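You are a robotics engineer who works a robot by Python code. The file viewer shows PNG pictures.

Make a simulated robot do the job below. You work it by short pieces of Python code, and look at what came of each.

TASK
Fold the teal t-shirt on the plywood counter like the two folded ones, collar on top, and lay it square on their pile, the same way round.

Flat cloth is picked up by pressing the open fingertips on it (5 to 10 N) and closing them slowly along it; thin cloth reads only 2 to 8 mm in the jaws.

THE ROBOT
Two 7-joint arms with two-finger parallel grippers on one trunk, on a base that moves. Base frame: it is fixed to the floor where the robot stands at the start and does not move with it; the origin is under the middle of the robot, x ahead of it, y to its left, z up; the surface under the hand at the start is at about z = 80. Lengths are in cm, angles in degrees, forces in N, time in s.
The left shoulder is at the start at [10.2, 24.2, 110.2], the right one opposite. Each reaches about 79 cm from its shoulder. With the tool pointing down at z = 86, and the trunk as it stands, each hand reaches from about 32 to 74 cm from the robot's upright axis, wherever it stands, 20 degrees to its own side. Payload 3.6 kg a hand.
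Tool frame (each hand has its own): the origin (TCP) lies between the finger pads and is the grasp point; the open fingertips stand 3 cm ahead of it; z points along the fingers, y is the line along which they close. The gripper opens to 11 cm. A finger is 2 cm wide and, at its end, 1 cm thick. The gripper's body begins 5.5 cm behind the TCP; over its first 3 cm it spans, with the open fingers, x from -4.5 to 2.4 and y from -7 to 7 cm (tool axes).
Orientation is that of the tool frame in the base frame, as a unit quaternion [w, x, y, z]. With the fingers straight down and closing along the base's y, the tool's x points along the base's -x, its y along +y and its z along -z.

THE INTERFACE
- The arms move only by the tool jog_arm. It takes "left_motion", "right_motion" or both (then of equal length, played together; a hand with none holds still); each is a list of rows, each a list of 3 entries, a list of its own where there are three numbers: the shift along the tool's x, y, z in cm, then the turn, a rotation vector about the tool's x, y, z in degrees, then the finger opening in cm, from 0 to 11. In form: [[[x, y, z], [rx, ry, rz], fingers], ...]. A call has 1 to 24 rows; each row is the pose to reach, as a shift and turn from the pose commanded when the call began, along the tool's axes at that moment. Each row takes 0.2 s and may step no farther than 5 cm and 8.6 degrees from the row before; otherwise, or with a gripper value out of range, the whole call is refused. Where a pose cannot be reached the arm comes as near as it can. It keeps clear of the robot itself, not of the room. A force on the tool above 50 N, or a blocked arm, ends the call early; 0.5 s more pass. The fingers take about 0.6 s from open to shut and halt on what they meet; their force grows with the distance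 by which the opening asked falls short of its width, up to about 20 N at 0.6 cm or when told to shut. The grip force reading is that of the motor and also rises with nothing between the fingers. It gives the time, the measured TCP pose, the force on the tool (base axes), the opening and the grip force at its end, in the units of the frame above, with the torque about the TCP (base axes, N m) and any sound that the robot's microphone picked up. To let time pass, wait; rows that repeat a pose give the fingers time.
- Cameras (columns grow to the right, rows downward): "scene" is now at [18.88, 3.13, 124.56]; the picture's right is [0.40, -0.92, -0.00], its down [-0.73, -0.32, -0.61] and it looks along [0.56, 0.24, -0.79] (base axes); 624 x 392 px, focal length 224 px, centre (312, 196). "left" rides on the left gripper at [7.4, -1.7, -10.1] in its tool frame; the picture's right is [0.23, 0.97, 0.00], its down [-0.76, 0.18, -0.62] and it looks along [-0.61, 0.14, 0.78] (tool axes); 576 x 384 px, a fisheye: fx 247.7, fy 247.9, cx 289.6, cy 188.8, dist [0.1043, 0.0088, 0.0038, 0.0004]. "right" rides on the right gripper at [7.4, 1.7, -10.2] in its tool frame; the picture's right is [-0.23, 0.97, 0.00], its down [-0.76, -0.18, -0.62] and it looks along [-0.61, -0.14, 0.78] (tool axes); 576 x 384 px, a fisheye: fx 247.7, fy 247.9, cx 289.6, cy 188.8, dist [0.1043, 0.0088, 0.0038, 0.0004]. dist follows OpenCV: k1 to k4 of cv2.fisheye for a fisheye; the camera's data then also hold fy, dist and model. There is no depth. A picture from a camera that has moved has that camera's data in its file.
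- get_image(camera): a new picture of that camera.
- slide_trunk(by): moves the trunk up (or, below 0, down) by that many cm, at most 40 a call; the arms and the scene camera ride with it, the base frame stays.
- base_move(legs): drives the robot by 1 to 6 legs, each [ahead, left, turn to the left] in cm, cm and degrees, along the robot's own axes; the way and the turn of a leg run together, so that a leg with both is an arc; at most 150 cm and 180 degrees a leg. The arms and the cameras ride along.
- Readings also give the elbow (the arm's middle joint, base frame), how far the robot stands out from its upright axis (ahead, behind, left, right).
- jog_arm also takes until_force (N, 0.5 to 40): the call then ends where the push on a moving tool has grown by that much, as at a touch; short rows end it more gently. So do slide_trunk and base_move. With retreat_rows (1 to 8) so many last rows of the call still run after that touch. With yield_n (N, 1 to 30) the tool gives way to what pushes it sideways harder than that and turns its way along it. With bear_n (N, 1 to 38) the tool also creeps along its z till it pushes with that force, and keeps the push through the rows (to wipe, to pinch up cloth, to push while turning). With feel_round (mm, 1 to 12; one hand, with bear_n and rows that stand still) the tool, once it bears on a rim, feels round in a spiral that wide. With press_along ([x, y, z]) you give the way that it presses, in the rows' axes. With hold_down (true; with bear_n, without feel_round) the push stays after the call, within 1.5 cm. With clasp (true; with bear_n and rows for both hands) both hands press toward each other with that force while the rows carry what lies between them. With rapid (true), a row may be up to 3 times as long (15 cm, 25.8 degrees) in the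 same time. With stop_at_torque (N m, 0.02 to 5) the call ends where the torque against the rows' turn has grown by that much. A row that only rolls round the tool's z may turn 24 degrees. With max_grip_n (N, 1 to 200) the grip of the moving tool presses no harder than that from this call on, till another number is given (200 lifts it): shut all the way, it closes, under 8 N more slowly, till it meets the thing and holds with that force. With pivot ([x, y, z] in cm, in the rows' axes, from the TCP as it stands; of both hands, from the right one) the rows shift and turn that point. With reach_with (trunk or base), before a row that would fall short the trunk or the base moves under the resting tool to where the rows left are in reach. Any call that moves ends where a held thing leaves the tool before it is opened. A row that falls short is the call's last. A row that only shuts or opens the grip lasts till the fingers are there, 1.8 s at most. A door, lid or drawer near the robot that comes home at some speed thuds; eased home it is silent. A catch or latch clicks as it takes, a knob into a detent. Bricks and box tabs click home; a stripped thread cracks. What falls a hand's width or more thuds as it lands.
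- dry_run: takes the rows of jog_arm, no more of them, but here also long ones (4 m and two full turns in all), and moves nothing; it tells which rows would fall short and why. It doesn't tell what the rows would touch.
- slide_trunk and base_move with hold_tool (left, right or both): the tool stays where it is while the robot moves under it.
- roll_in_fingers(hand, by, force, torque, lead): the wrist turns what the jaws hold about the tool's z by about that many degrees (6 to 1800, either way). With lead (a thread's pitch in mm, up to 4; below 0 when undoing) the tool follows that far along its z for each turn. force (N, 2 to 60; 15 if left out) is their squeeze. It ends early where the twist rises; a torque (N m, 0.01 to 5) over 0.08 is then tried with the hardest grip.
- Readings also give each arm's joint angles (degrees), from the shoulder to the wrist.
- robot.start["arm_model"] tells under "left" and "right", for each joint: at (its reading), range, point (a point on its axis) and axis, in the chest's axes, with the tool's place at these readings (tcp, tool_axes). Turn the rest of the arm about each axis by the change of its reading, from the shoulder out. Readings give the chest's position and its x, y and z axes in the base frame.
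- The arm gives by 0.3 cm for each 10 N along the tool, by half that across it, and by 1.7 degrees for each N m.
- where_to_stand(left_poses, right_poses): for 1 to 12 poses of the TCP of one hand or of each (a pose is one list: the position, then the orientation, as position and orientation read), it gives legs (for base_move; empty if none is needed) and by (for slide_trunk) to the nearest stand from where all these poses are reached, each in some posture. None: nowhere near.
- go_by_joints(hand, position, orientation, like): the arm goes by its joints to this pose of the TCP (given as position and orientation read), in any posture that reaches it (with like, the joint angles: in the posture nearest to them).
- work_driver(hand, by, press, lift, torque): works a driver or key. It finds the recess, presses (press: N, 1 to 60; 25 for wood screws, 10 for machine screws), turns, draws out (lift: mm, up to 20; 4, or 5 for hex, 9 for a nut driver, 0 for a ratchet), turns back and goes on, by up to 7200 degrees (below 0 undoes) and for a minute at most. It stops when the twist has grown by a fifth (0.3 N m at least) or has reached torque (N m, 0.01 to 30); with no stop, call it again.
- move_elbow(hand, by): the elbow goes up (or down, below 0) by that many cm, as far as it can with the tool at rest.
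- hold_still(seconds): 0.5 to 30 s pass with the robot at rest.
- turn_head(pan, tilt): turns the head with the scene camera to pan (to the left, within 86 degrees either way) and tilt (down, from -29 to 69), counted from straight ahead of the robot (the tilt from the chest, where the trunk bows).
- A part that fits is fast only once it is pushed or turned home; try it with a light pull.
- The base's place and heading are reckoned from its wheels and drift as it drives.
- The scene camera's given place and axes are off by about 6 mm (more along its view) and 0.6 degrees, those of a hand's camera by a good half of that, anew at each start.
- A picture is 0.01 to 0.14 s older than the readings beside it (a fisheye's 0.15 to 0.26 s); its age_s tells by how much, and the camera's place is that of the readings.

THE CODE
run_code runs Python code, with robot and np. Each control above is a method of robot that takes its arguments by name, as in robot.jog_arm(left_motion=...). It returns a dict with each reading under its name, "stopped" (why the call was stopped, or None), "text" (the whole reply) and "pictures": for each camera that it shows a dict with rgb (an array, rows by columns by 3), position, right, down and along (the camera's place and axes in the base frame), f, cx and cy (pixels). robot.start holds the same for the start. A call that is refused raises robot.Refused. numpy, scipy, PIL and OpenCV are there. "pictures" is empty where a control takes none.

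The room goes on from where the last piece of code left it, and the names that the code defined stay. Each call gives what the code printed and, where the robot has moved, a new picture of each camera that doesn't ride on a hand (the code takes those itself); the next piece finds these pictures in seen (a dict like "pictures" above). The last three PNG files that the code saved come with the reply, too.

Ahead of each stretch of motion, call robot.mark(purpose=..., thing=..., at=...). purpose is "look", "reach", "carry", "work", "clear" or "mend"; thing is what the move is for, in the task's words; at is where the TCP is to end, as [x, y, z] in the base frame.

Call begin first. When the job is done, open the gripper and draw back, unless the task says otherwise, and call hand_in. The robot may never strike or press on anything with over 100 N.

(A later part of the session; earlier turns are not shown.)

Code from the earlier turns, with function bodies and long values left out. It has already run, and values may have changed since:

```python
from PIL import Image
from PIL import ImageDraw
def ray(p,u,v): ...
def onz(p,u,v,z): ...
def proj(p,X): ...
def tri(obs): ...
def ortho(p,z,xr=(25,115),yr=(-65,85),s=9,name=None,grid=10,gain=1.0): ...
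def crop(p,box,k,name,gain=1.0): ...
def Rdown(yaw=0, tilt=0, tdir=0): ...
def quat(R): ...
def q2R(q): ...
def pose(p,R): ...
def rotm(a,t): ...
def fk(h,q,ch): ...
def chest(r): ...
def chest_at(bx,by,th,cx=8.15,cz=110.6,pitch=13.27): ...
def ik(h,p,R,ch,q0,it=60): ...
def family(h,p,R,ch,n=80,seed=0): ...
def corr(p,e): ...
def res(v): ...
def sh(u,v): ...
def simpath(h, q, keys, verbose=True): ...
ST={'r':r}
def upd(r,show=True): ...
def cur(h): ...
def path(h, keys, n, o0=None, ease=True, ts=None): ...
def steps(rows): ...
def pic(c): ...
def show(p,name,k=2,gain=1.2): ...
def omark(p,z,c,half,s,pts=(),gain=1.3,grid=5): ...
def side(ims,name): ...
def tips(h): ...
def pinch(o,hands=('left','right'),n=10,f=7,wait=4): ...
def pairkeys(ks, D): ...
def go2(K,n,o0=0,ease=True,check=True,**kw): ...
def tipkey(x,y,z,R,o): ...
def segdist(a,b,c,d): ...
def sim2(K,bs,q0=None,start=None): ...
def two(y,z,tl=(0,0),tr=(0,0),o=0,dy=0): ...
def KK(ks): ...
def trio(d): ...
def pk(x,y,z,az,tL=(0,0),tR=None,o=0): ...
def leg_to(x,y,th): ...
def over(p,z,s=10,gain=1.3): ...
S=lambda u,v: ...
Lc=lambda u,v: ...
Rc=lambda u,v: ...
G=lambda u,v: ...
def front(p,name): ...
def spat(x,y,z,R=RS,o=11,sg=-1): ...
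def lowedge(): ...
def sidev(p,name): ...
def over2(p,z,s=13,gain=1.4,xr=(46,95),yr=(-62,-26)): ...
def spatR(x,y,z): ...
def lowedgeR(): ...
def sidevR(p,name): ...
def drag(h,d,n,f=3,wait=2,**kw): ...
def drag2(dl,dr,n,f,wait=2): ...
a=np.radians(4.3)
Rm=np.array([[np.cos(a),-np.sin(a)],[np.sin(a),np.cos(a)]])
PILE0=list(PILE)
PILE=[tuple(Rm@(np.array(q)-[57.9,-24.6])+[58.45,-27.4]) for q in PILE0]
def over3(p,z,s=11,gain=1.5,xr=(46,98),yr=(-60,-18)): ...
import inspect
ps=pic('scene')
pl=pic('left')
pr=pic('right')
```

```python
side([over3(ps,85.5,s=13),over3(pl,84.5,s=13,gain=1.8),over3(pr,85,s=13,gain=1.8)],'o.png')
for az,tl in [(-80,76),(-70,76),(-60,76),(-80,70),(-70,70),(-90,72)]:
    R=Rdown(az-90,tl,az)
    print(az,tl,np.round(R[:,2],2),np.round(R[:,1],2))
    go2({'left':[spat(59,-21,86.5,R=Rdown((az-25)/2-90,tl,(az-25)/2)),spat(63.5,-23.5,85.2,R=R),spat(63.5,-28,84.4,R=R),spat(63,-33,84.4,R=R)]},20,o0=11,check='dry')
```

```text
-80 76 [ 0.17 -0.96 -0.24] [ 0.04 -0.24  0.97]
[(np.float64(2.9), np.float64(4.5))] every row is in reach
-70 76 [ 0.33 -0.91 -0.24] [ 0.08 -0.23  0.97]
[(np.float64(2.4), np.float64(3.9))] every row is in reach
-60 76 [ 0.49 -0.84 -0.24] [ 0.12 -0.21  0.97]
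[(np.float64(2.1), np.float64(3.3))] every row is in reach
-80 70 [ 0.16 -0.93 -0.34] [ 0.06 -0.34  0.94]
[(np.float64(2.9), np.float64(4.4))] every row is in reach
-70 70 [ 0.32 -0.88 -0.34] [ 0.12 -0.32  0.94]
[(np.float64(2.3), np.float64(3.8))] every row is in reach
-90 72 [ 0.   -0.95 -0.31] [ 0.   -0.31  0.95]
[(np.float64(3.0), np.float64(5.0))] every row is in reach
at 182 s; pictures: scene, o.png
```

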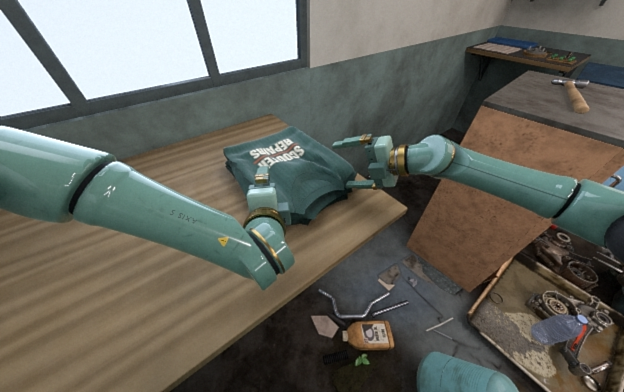

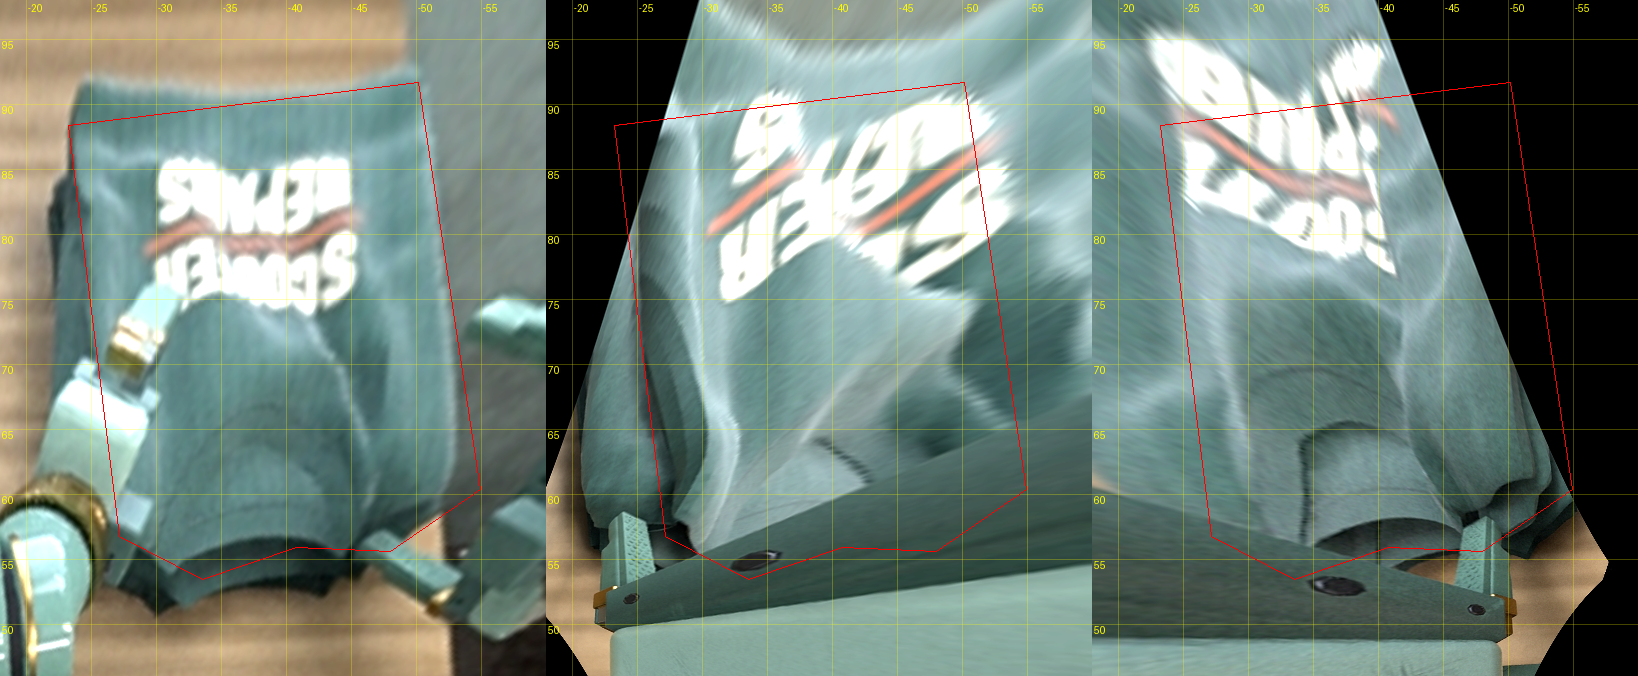

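```python
RT=Rdown(-78-90,77,-78)
robot.mark(purpose='mend',thing='teal t-shirt, left hem flap',at=[float(v) for v in spat(63.5,-24.6,84.7,R=RT)[0]])
r=go2({'left':[spat(57.2,-23.6,85.0,R=Rdown(-30-90,69,-30)),spat(60,-22.6,86.6,R=Rdown(-52-90,73,-52)),spat(63.3,-23.2,85.8,R=Rdown(-74-90,76.5,-74)),spat(63.5,-24.6,84.7,R=RT)]},13,o0=11,ts=[0,2,6,10,12])
print(lowedge())
pl=pic('left');ps=pic('scene');show(pl,'l.png',2,1.4);crop(ps,(190,110,375,240),6,'s.png',1.5)
```

```text
[(np.float64(1.2), np.float64(6.3))] every row is in reach
t 184.7 stopped None base [6.34, -3.87, -21.6] out [67.0, 32.0, 48.0, 56.0] chest [13.45, -6.67, 111.84]
  left [63.31, -23.17, 91.74] F [-0.5, -0.6, 1.7] open 10.96 gf 0.1 el [54.59, 21.09, 107.39] q [95.7, 37.6, -109.5, 99.0, -55.8, -13.9, 55.5]
  right [56.99, -47.78, 91.57] F [1.1, -1.6, 5.2] open 10.88 gf 0.1 el [13.21, -59.1, 102.5] q [71.8, 56.8, -69.0, 91.8, -72.8, 30.6, 35.5]
[ 63.63 -24.61  84.73]
at 185 s; pictures: scene, l.png, s.png
```

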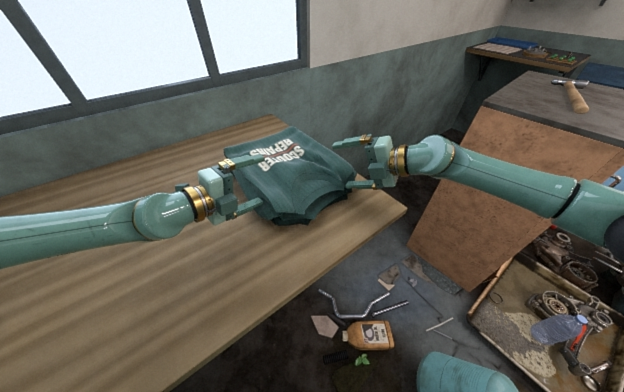

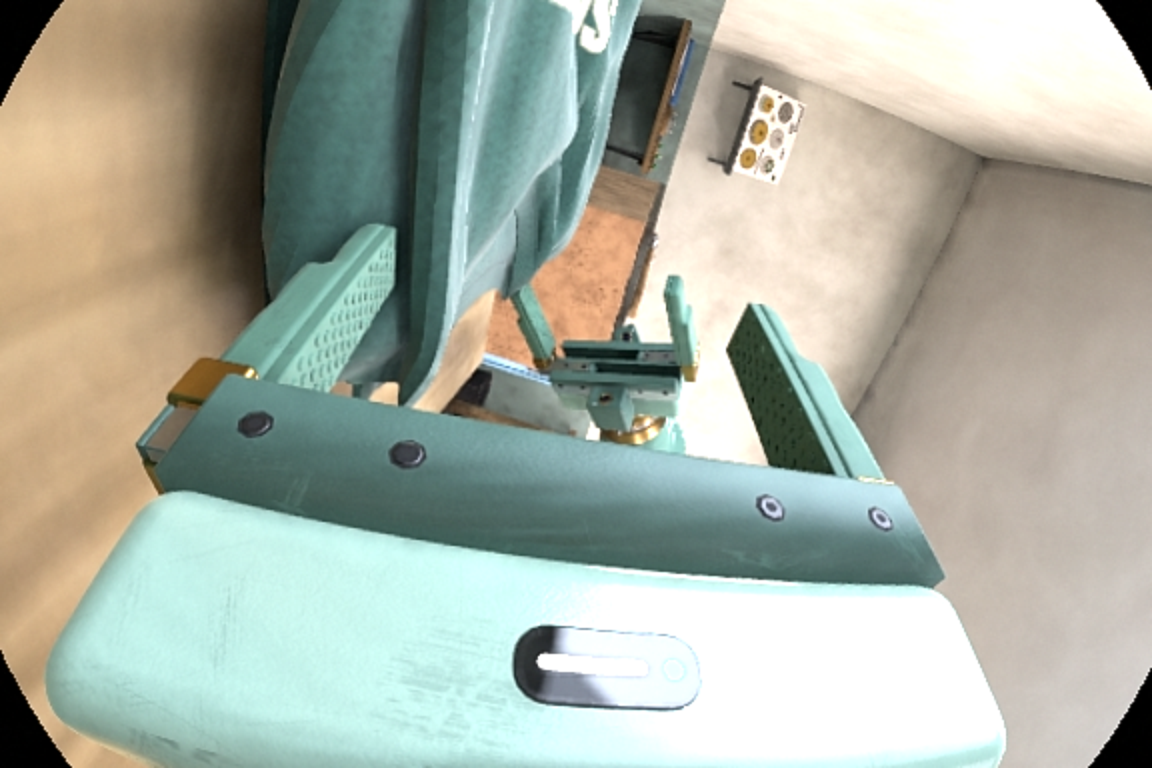

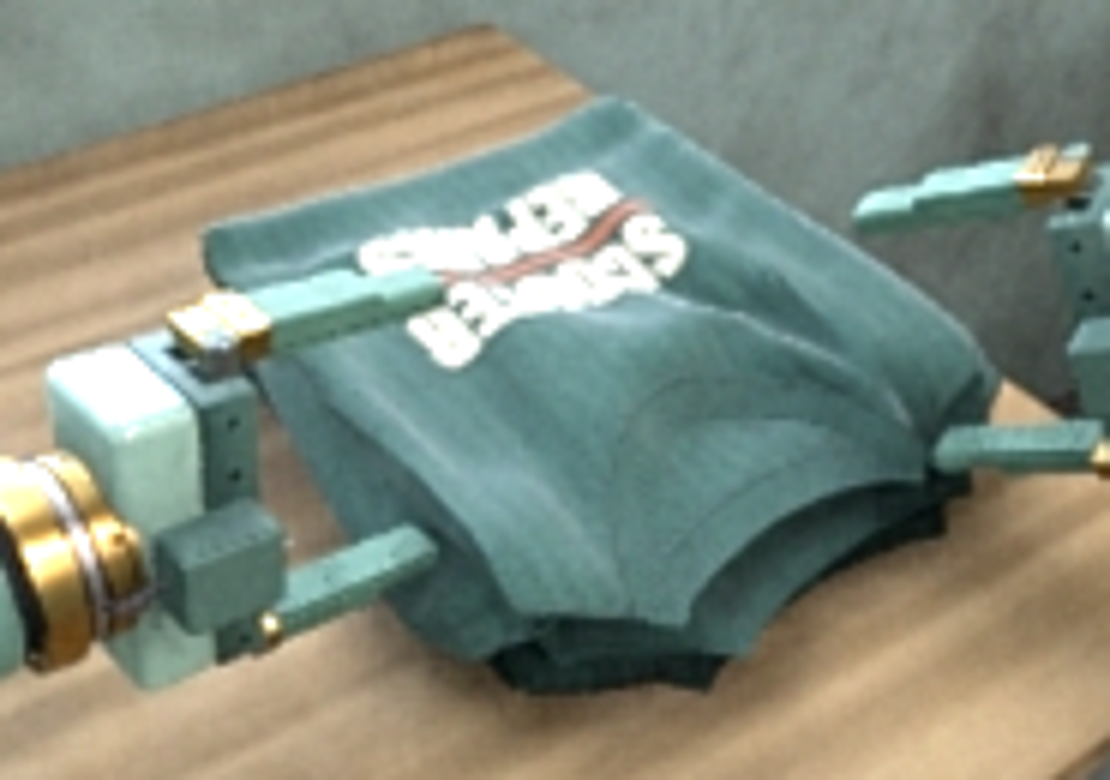

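```python
im=Image.fromarray(np.clip(255*(pl['rgb']/255.)**0.75*1.15,0,255).astype(np.uint8)).crop((110,10,310,210)).resize((1000,1000),Image.BICUBIC)
d=ImageDraw.Draw(im)
for (y,z,c) in [(-26,84.5,'red'),(-26,85.5,'yellow'),(-26,86.5,'blue'),(-27.5,84.2,'magenta')]:
    q=[tuple((proj(pl,[x,y,z])+0.5-[110,10])*5) for x in np.arange(58,76,2)]
    for a in q: d.ellipse([a[0]-3,a[1]-3,a[0]+3,a[1]+3],fill=c)
im.rotate(90).save('l.png')
im=crop(ps,(215,160,315,235),11,'s.png',1.6);d=ImageDraw.Draw(im)
for (y,z,c) in [(-26,84.5,'red'),(-26,85.5,'yellow'),(-26,86.5,'blue'),(-27.5,84.2,'magenta')]:
    q=[tuple((proj(ps,[x,y,z])+0.5-[215,160])*11) for x in np.arange(58,76,2)]
    for a in q: d.ellipse([a[0]-3,a[1]-3,a[0]+3,a[1]+3],fill=c)
im.save('s.png');print(pl['position'])
```

```text
[ 68.39 -11.21  92.65]
at 185 s; pictures: l.png, s.png
```

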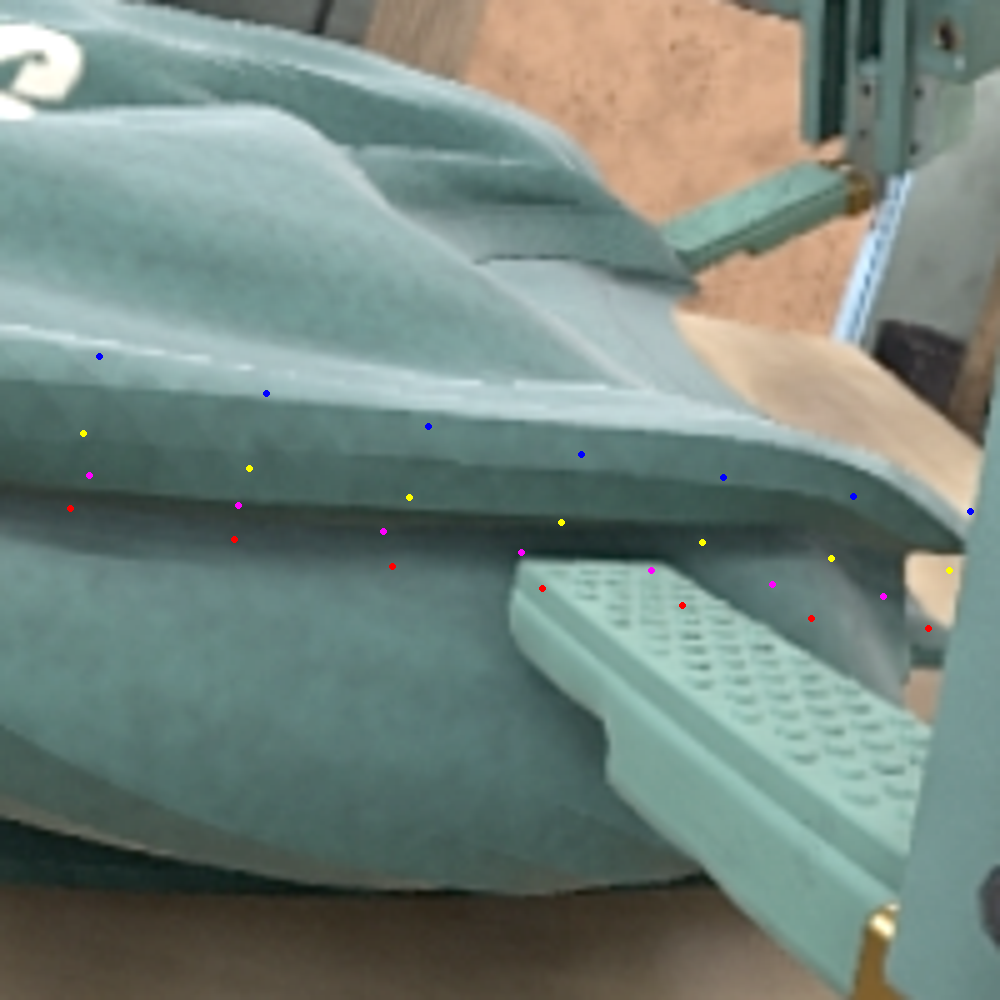

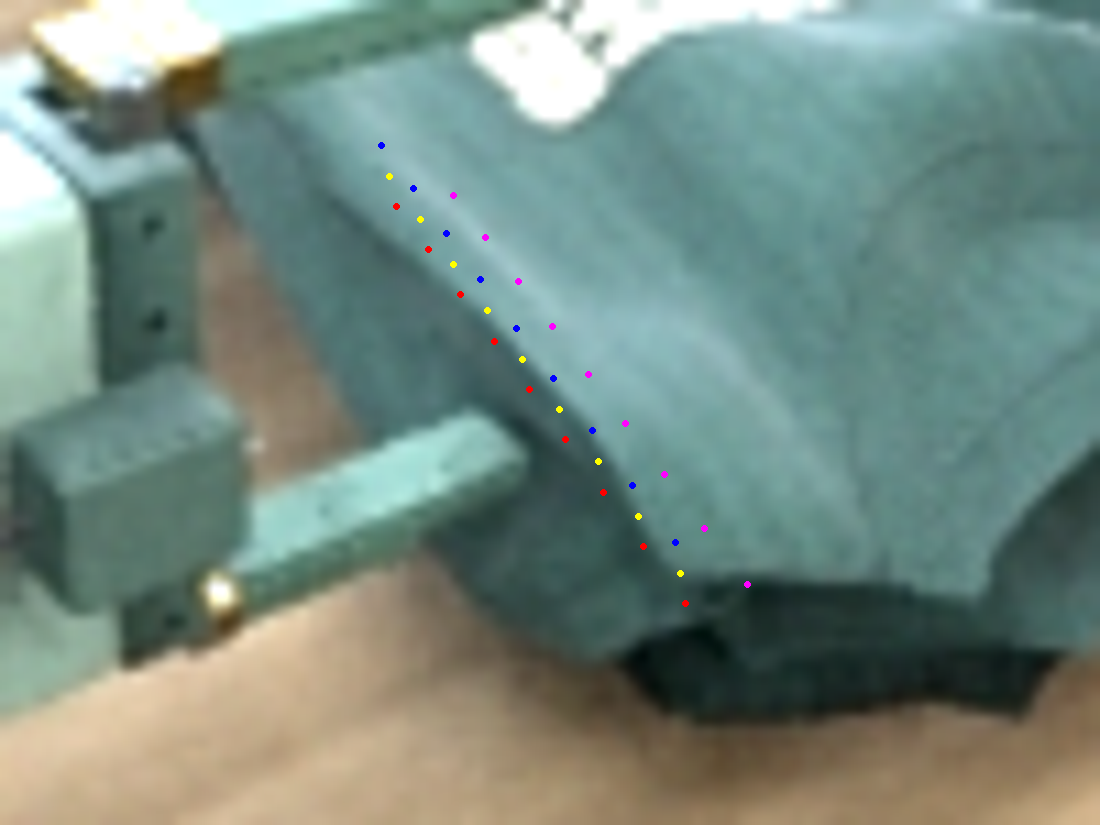

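```python
robot.mark(purpose='mend',thing='teal t-shirt, left hem flap',at=[float(v) for v in spat(63.2,-28.6,84.45,R=RT)[0]])
r=go2({'left':[spat(63.5,-25.8,84.4,R=RT),spat(63.2,-28.6,84.45,R=RT)]},8,o0=11,until_force=2.5)
print(lowedge())
pl=pic('left');ps=pic('scene')
def sv(p,name): Image.fromarray(np.clip(255*(p['rgb']/255.)**0.75*1.15,0,255).astype(np.uint8)).crop((90,0,320,230)).resize((1000,1000),Image.BICUBIC).rotate(90).save(name)
sv(pl,'l.png');crop(ps,(190,110,375,240),6,'s.png',1.5)
```

```text
[(np.float64(0.6), np.float64(0.1))] every row is in reach
t 187.6 stopped None base [6.34, -3.87, -21.6] out [67.0, 32.0, 45.0, 56.0] chest [13.47, -6.68, 111.75]
  left [62.79, -27.15, 91.44] F [-0.1, 0.3, 2.5] open 10.95 gf 0.1 el [55.21, 17.01, 107.89] q [97.8, 29.9, -112.5, 94.5, -49.1, -17.5, 54.7]
  right [56.99, -47.77, 91.57] F [0.8, -1.6, 5.2] open 10.89 gf 0.0 el [13.2, -59.1, 102.39] q [71.9, 56.9, -69.0, 91.9, -72.9, 30.6, 35.7]
[ 63.1  -28.58  84.43]
at 188 s; pictures: scene, l.png, s.png
```

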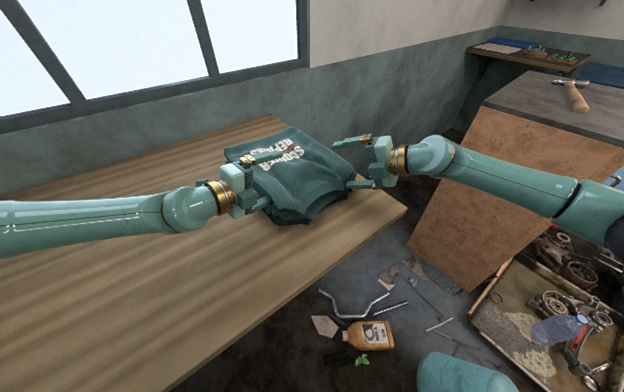

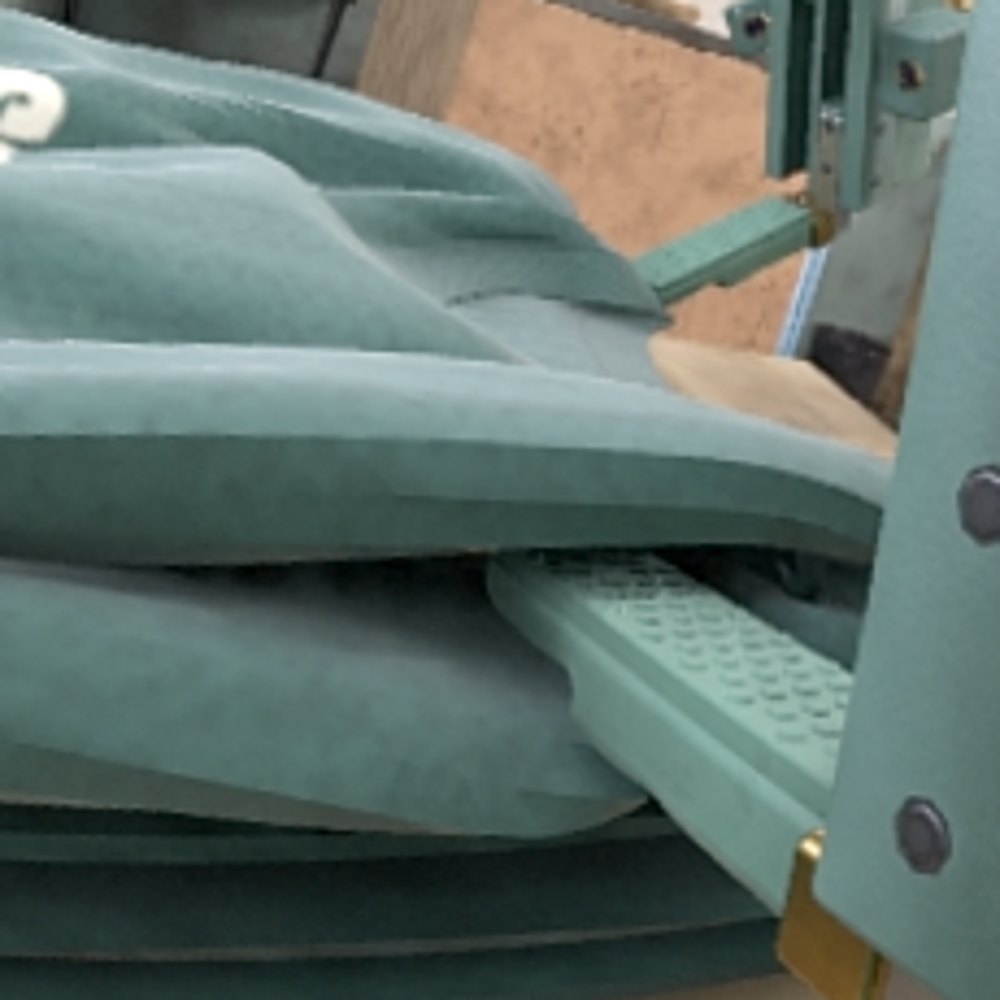

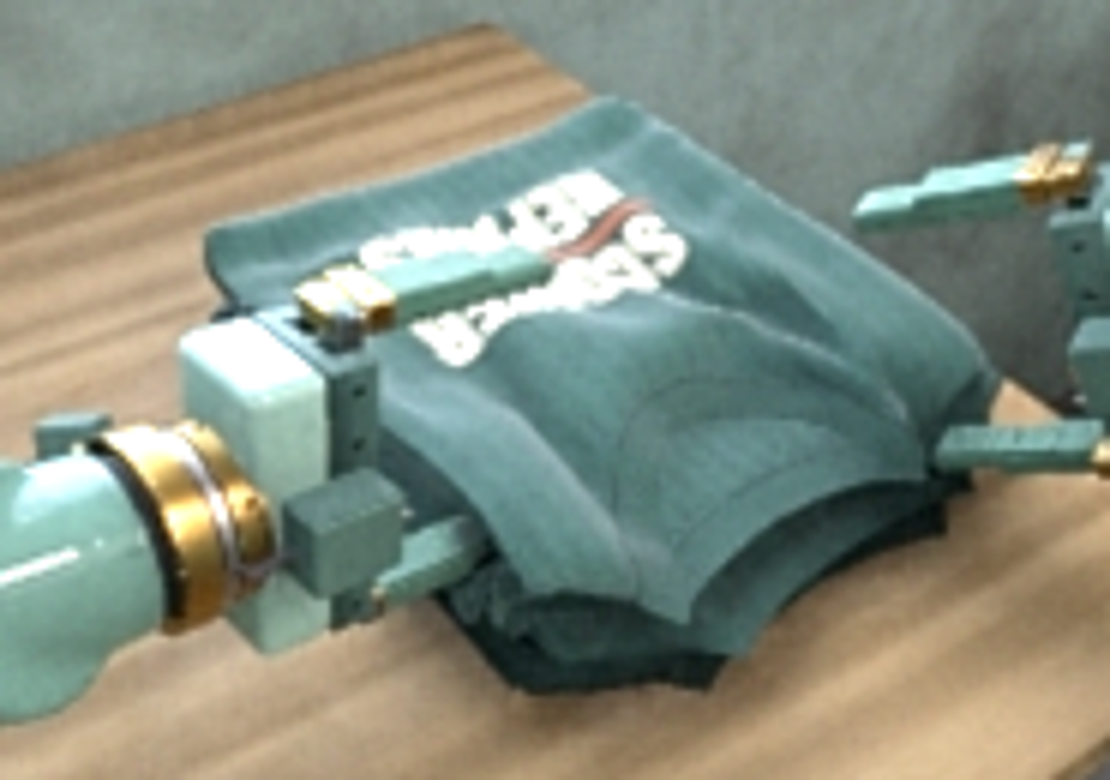

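```python
side([over3(ps,84.5,s=16,xr=(48,80),yr=(-45,-15),gain=1.8),over3(pl,84,s=16,xr=(48,80),yr=(-45,-15),gain=1.8),over3(pl,80.3,s=16,xr=(48,80),yr=(-45,-15),gain=1.8)],'o.png')
show(pl,'l.png',2,1.5)
imgs=[robot.get_image(camera='scene')['pictures']['scene']['rgb'].astype(float) for _ in range(4)]
pa=dict(ps);pa['rgb']=np.mean(imgs,0)
Image.fromarray(np.clip(255*(pa['rgb']/255.)**0.7*1.5,0,255).astype(np.uint8)).crop((245,170,335,235)).resize((1170,845),Image.LANCZOS).save('s.png')
```

```text
at 188 s; pictures: o.png, l.png, s.png
```

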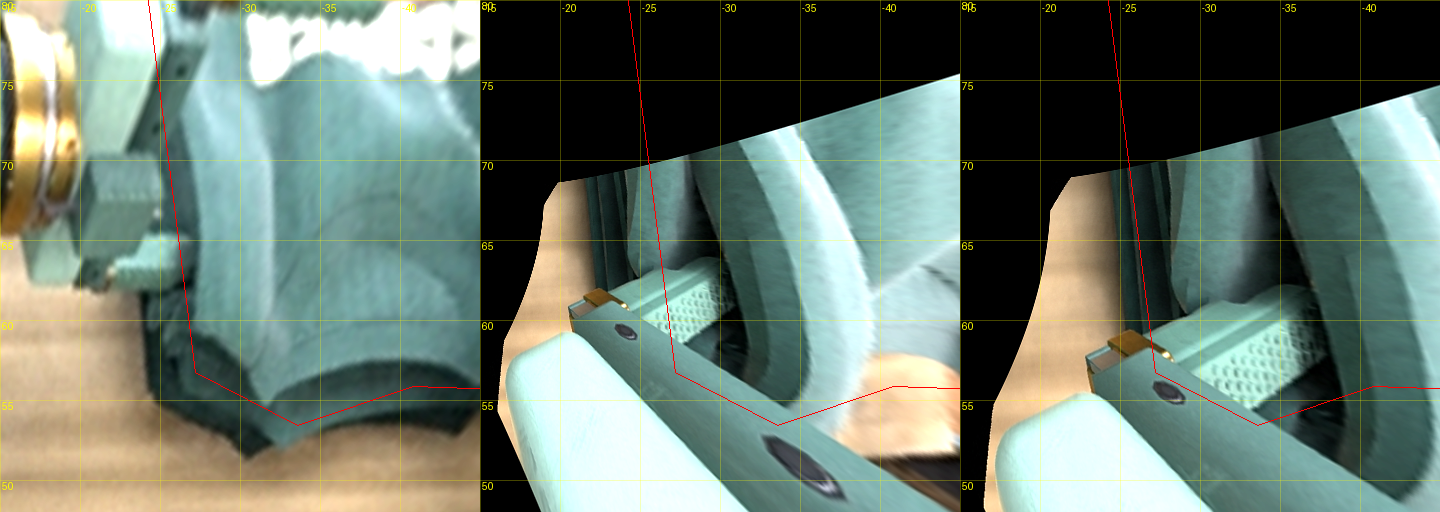

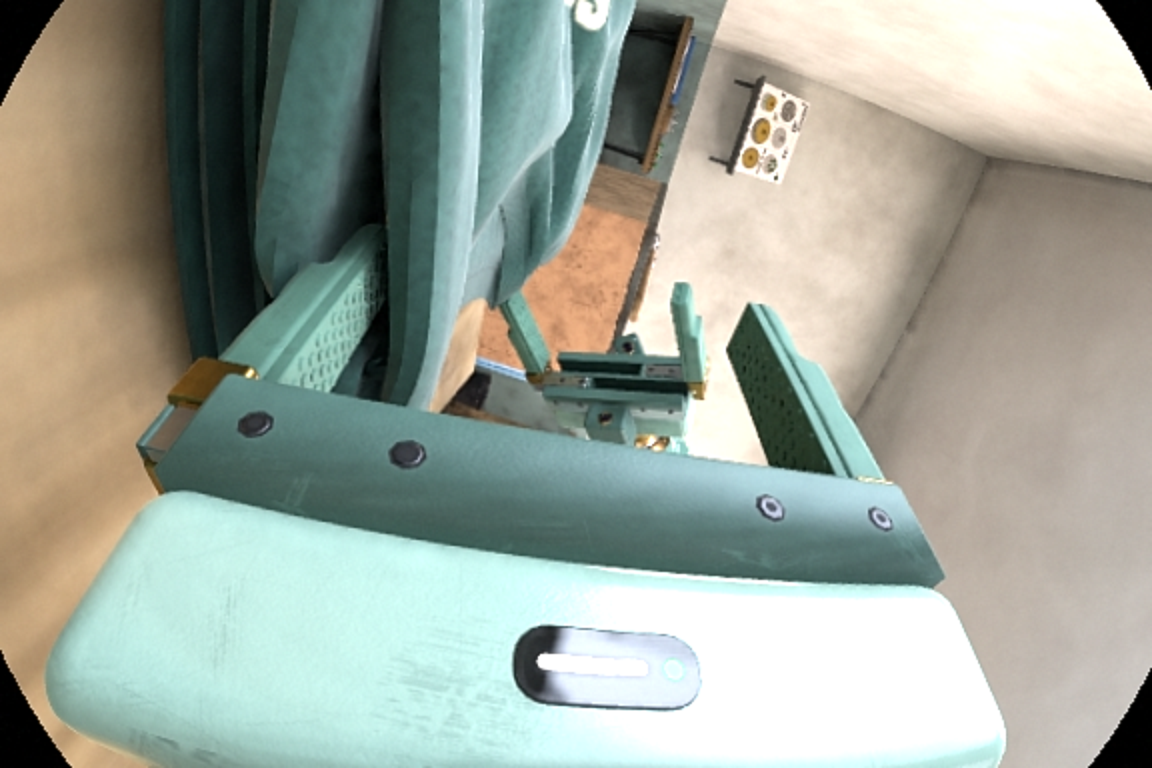

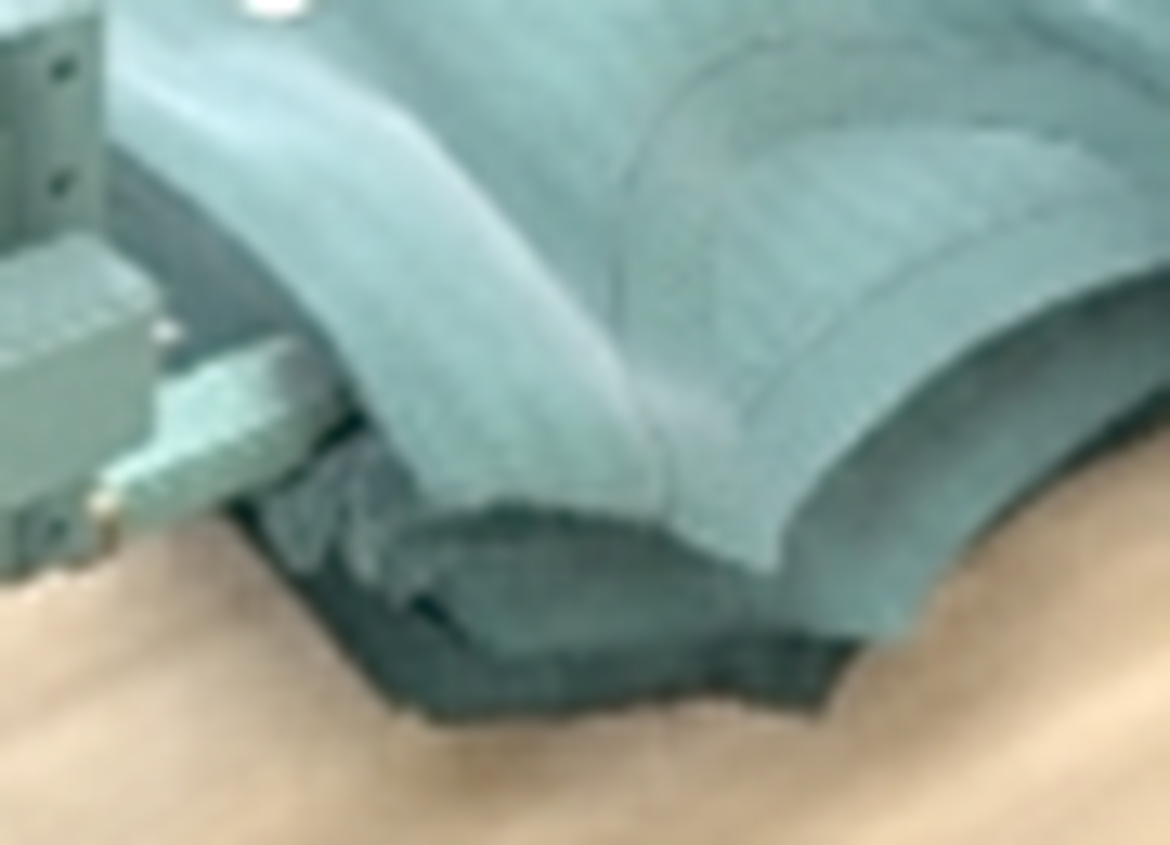

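```python
robot.mark(purpose='mend',thing='teal t-shirt, left hem flap',at=[float(v) for v in spat(63,-32,84.45,R=RT)[0]])
r=go2({'left':[spat(63,-32,84.43,R=RT)]},7,o0=11,until_force=2.5)
print(lowedge())
pl=pic('left');ps=pic('scene')
def savg(name,box=(215,120,375,235),k=7):
    imgs=[robot.get_image(camera='scene')['pictures']['scene']['rgb'].astype(float) for _ in range(3)]
    Image.fromarray(np.clip(255*(np.mean(imgs,0)/255.)**0.8*1.4,0,255).astype(np.uint8)).crop(box).resize(((box[2]-box[0])*k,(box[3]-box[1])*k),Image.LANCZOS).save(name)
sv(pl,'l.png');savg('s.png')
side([over3(ps,84.5,s=16,xr=(48,80),yr=(-45,-15),gain=1.8),over3(pl,84,s=16,xr=(48,80),yr=(-45,-15),gain=1.8)],'o.png')
```

```text
[(np.float64(0.6), np.float64(0.0))] every row is in reach
t 189.7 stopped None base [6.34, -3.87, -21.6] out [67.0, 32.0, 42.0, 56.0] chest [13.46, -6.69, 111.75]
  left [62.73, -30.58, 91.47] F [-0.2, 0.5, 2.7] open 10.94 gf 0.1 el [55.2, 13.8, 107.61] q [97.3, 24.0, -111.5, 88.7, -47.2, -16.2, 54.2]
  right [56.99, -47.77, 91.57] F [0.4, -1.4, 5.3] open 10.88 gf 0.1 el [13.2, -59.1, 102.39] q [71.9, 56.9, -69.0, 91.9, -72.9, 30.6, 35.7]
[ 62.98 -32.    84.46]
at 191 s; pictures: scene, l.png, s.png, o.png
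```

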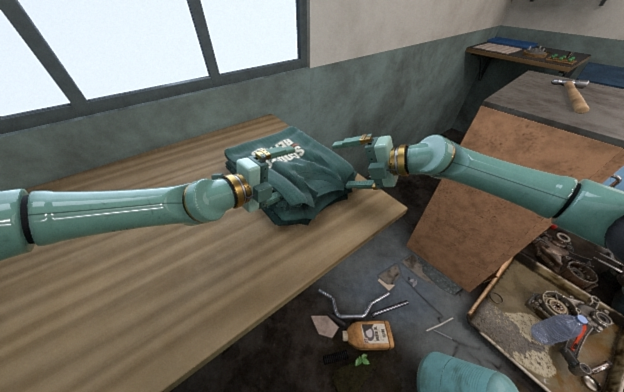

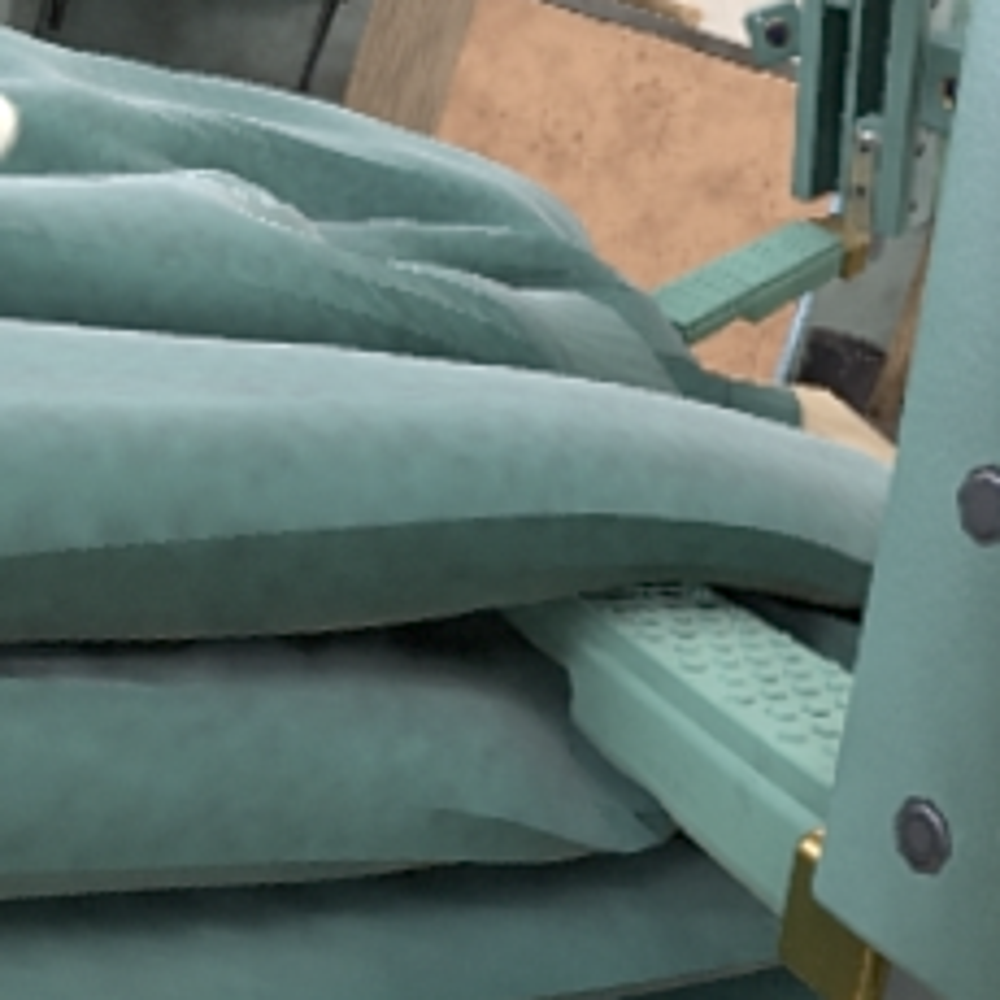

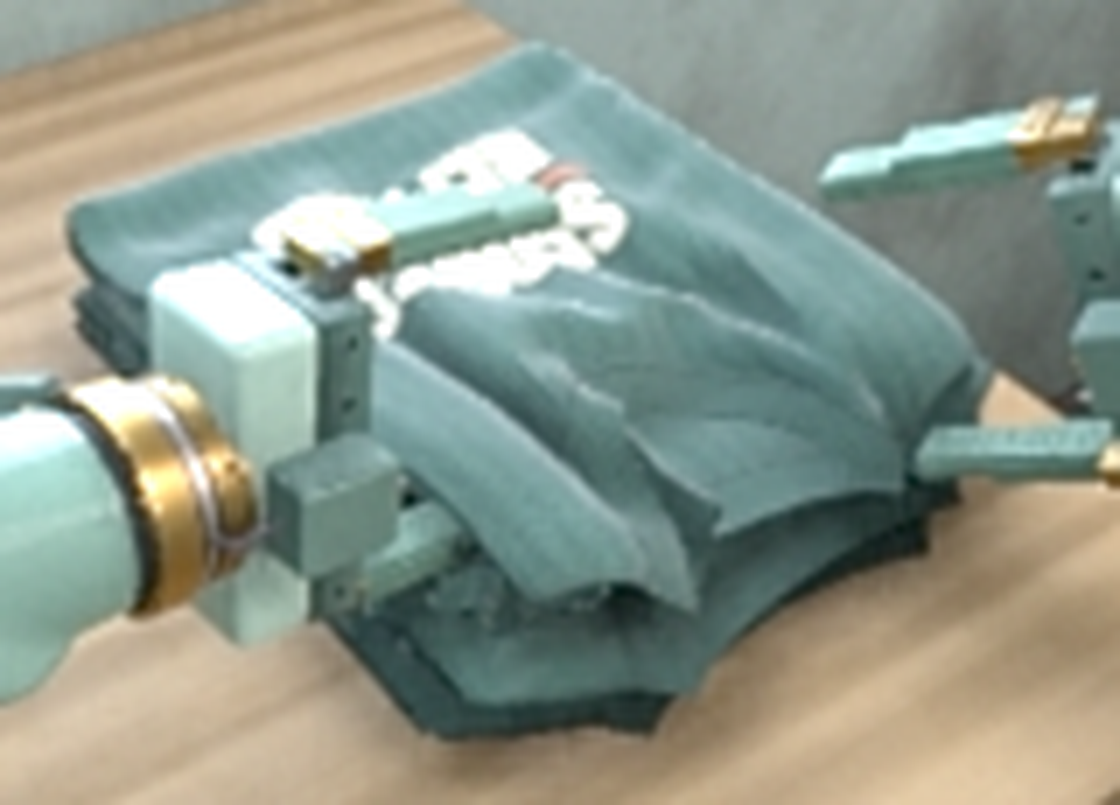

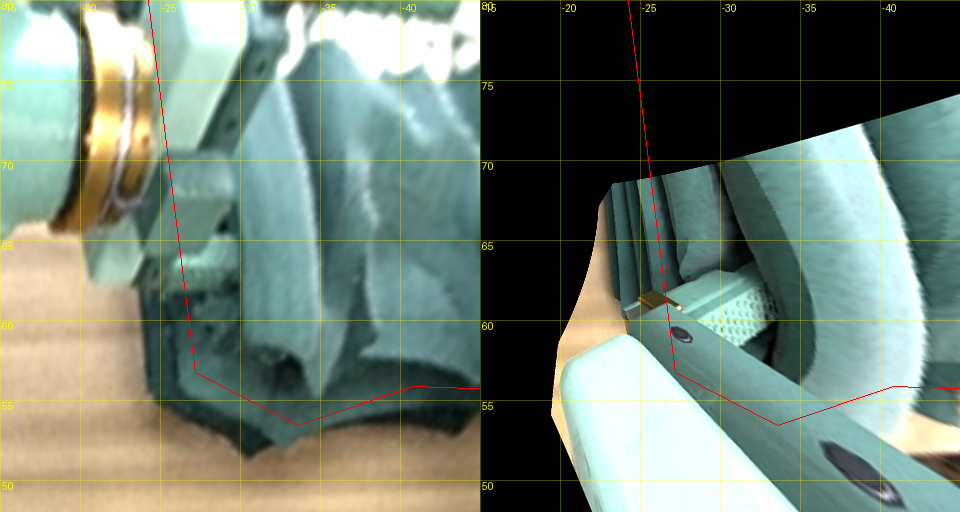

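```python
robot.mark(purpose='mend',thing='teal t-shirt, left edge',at=[float(v) for v in spat(62.8,-28.4,85.7,R=RT)[0]])
r=go2({'left':[spat(63,-31.7,85.3,R=RT),spat(62.9,-30.5,85.7,R=RT),spat(62.8,-28.4,85.7,R=RT)]},8,o0=11)
print(lowedge())
pl=pic('left');ps=pic('scene')
sv(pl,'l.png');savg('s.png')
side([over3(ps,86,s=16,xr=(48,80),yr=(-58,-15),gain=1.8),over3(pl,84.3,s=16,xr=(48,80),yr=(-45,-15),gain=1.8)],'o.png')
```

```text
[(np.float64(0.7), np.float64(0.3))] every row is in reach
t 193.4 stopped None base [6.34, -3.87, -21.6] out [67.0, 32.0, 45.0, 56.0] chest [13.45, -6.67, 111.83]
  left [62.6, -27.03, 92.75] F [-0.4, -0.5, 1.7] open 10.96 gf 0.0 el [55.31, 17.1, 109.3] q [100.5, 30.1, -114.2, 96.2, -46.1, -18.5, 54.3]
  right [56.98, -47.77, 91.57] F [0.7, -1.3, 5.6] open 10.88 gf 0.0 el [13.2, -59.08, 102.49] q [71.8, 56.8, -69.0, 91.8, -72.8, 30.6, 35.6]
[ 62.93 -28.48  85.75]
at 193 s; pictures: scene, l.png, s.png, o.png
```

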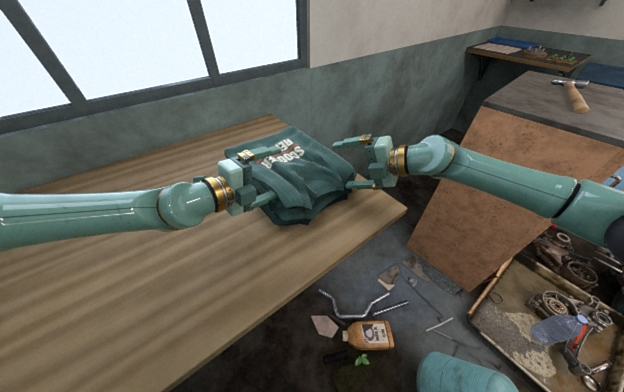

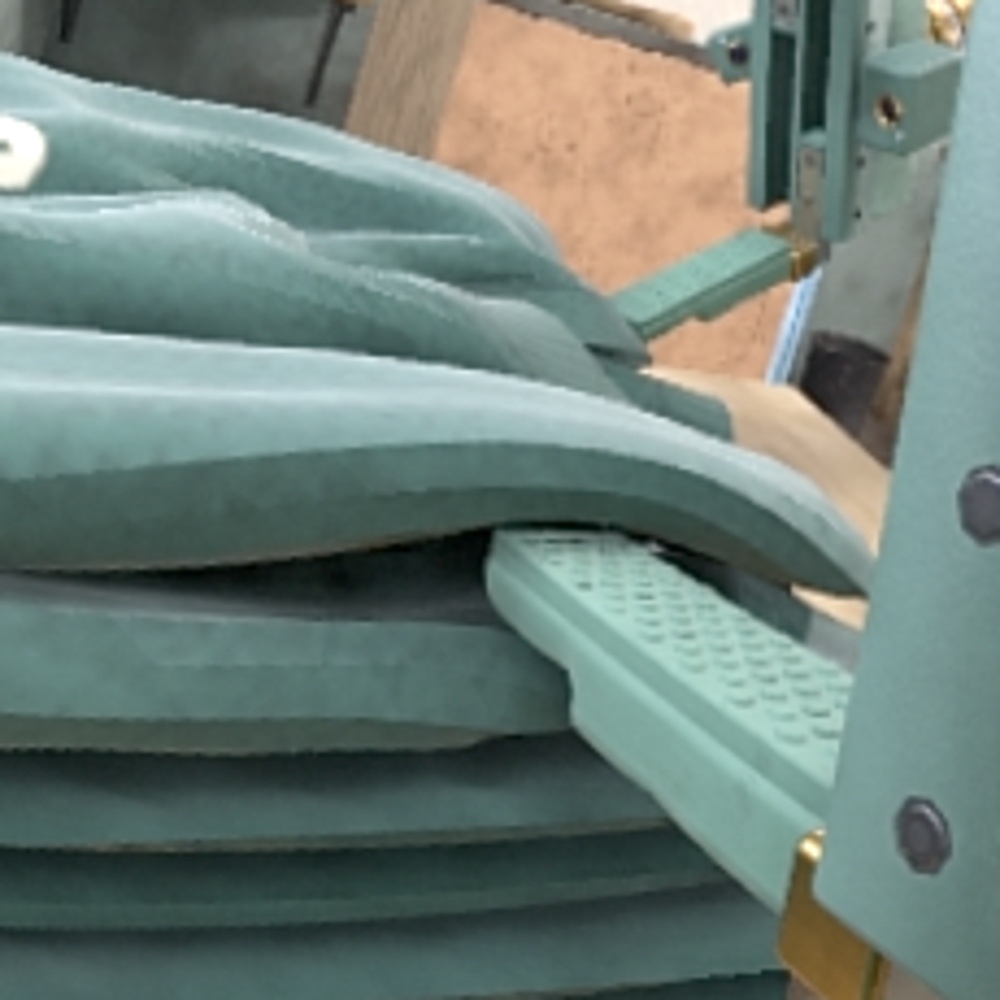

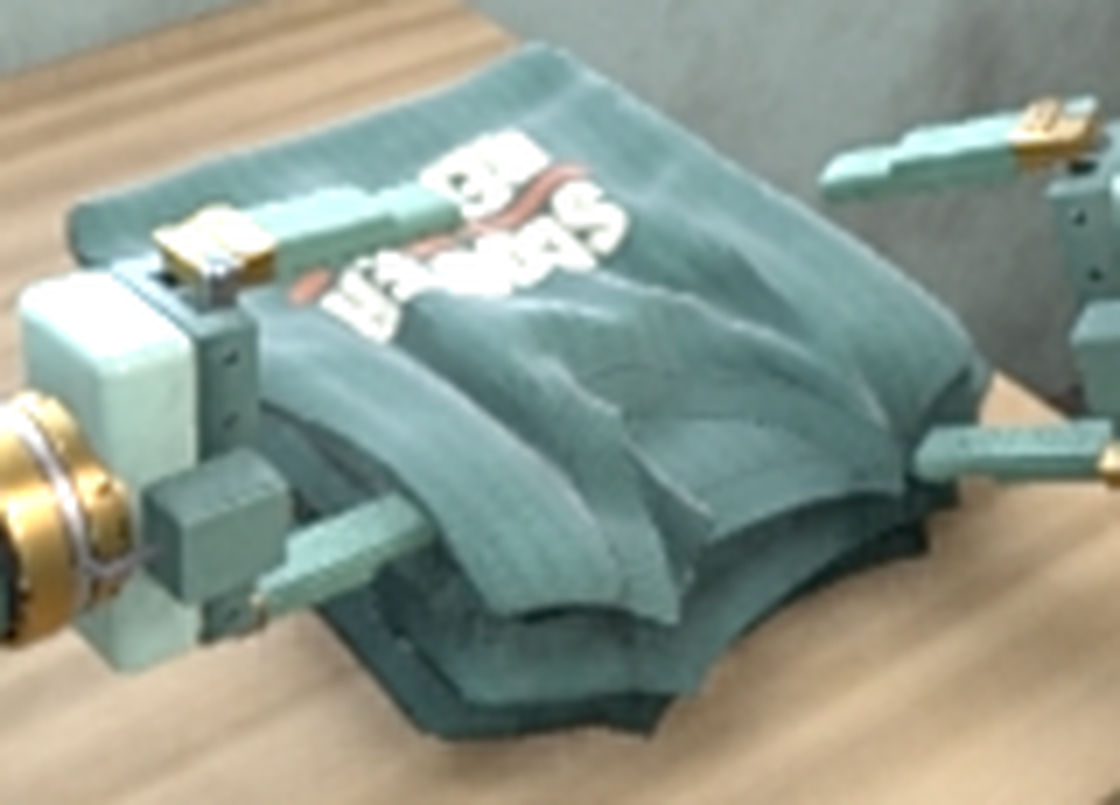

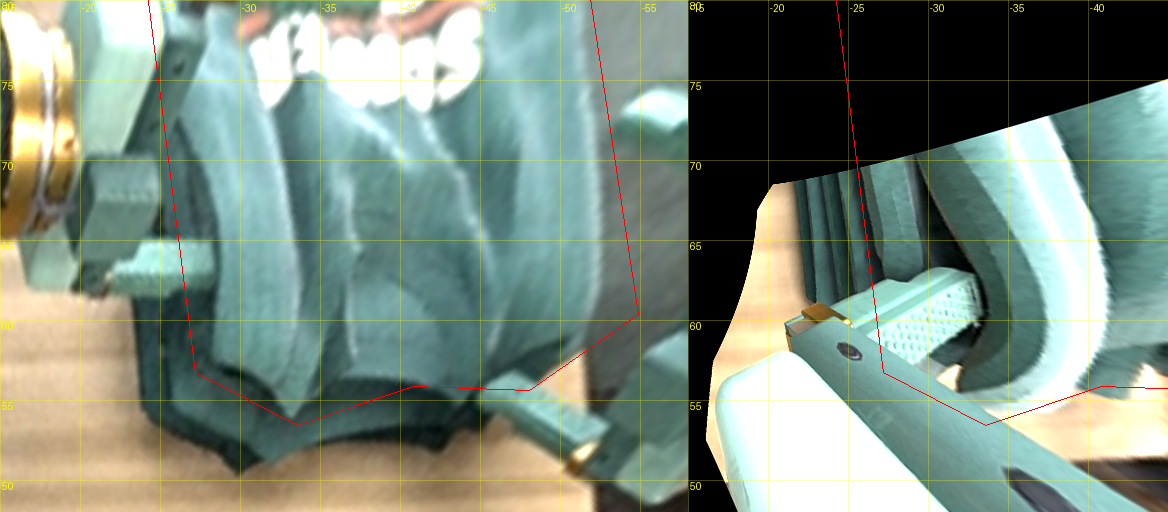

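```python
RT2=Rdown(-80-90,69,-80); RTm=Rdown(-79-90,73,-79)
robot.mark(purpose='mend',thing='teal t-shirt, shoulders',at=[float(v) for v in spat(62.6,-29.7,85.3,R=RT2,o=1.6)[0]])
K={'left':[spat(62.8,-29.1,85.4,R=RT,o=9.5),spat(62.7,-29.6,85.3,R=RTm,o=6.5),spat(62.6,-29.7,85.3,R=RT2,o=3.5),spat(62.6,-29.7,85.3,R=RT2,o=1.6)],
   'right':[spatR(56.6,-48.2,86.6),spatR(58.5,-48.8,88.8),spatR(61.9,-49.2,88.2),spatR(62.3,-49.2,85.3)]}
r=go2(K,13,o0=11,ts=[0,1,2,3,4])
p,R=cur('left');print(p+3*R[:,2]-1.8*R[:,1],lowedgeR())
pl=pic('left');pr=pic('right');ps=pic('scene')
show(pl,'l.png',2,1.5);sidevR(pr,'r.png');savg('s.png')
```

```text
[(np.float64(0.6), np.float64(1.5)), (np.float64(1.6), np.float64(0.2))] every row is in reach
t 196.5 stopped None base [6.35, -3.87, -21.6] out [73.0, 32.0, 43.0, 52.0] chest [13.46, -6.67, 111.84]
  left [62.18, -27.59, 87.96] F [-0.3, -0.4, 1.8] open 1.46 gf 0.5 el [55.41, 14.98, 108.79] q [100.0, 26.1, -117.8, 91.2, -45.5, -12.2, 51.7]
  right [62.2, -49.2, 92.23] F [-0.1, 0.5, 3.2] open 10.93 gf 0.1 el [18.31, -57.21, 101.9] q [75.4, 47.1, -67.0, 76.2, -71.4, 38.8, 27.8]
[ 62.54 -29.71  85.2 ] [ 62.25 -49.09  85.07]
at 197 s; pictures: scene, l.png, r.png, s.png
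```

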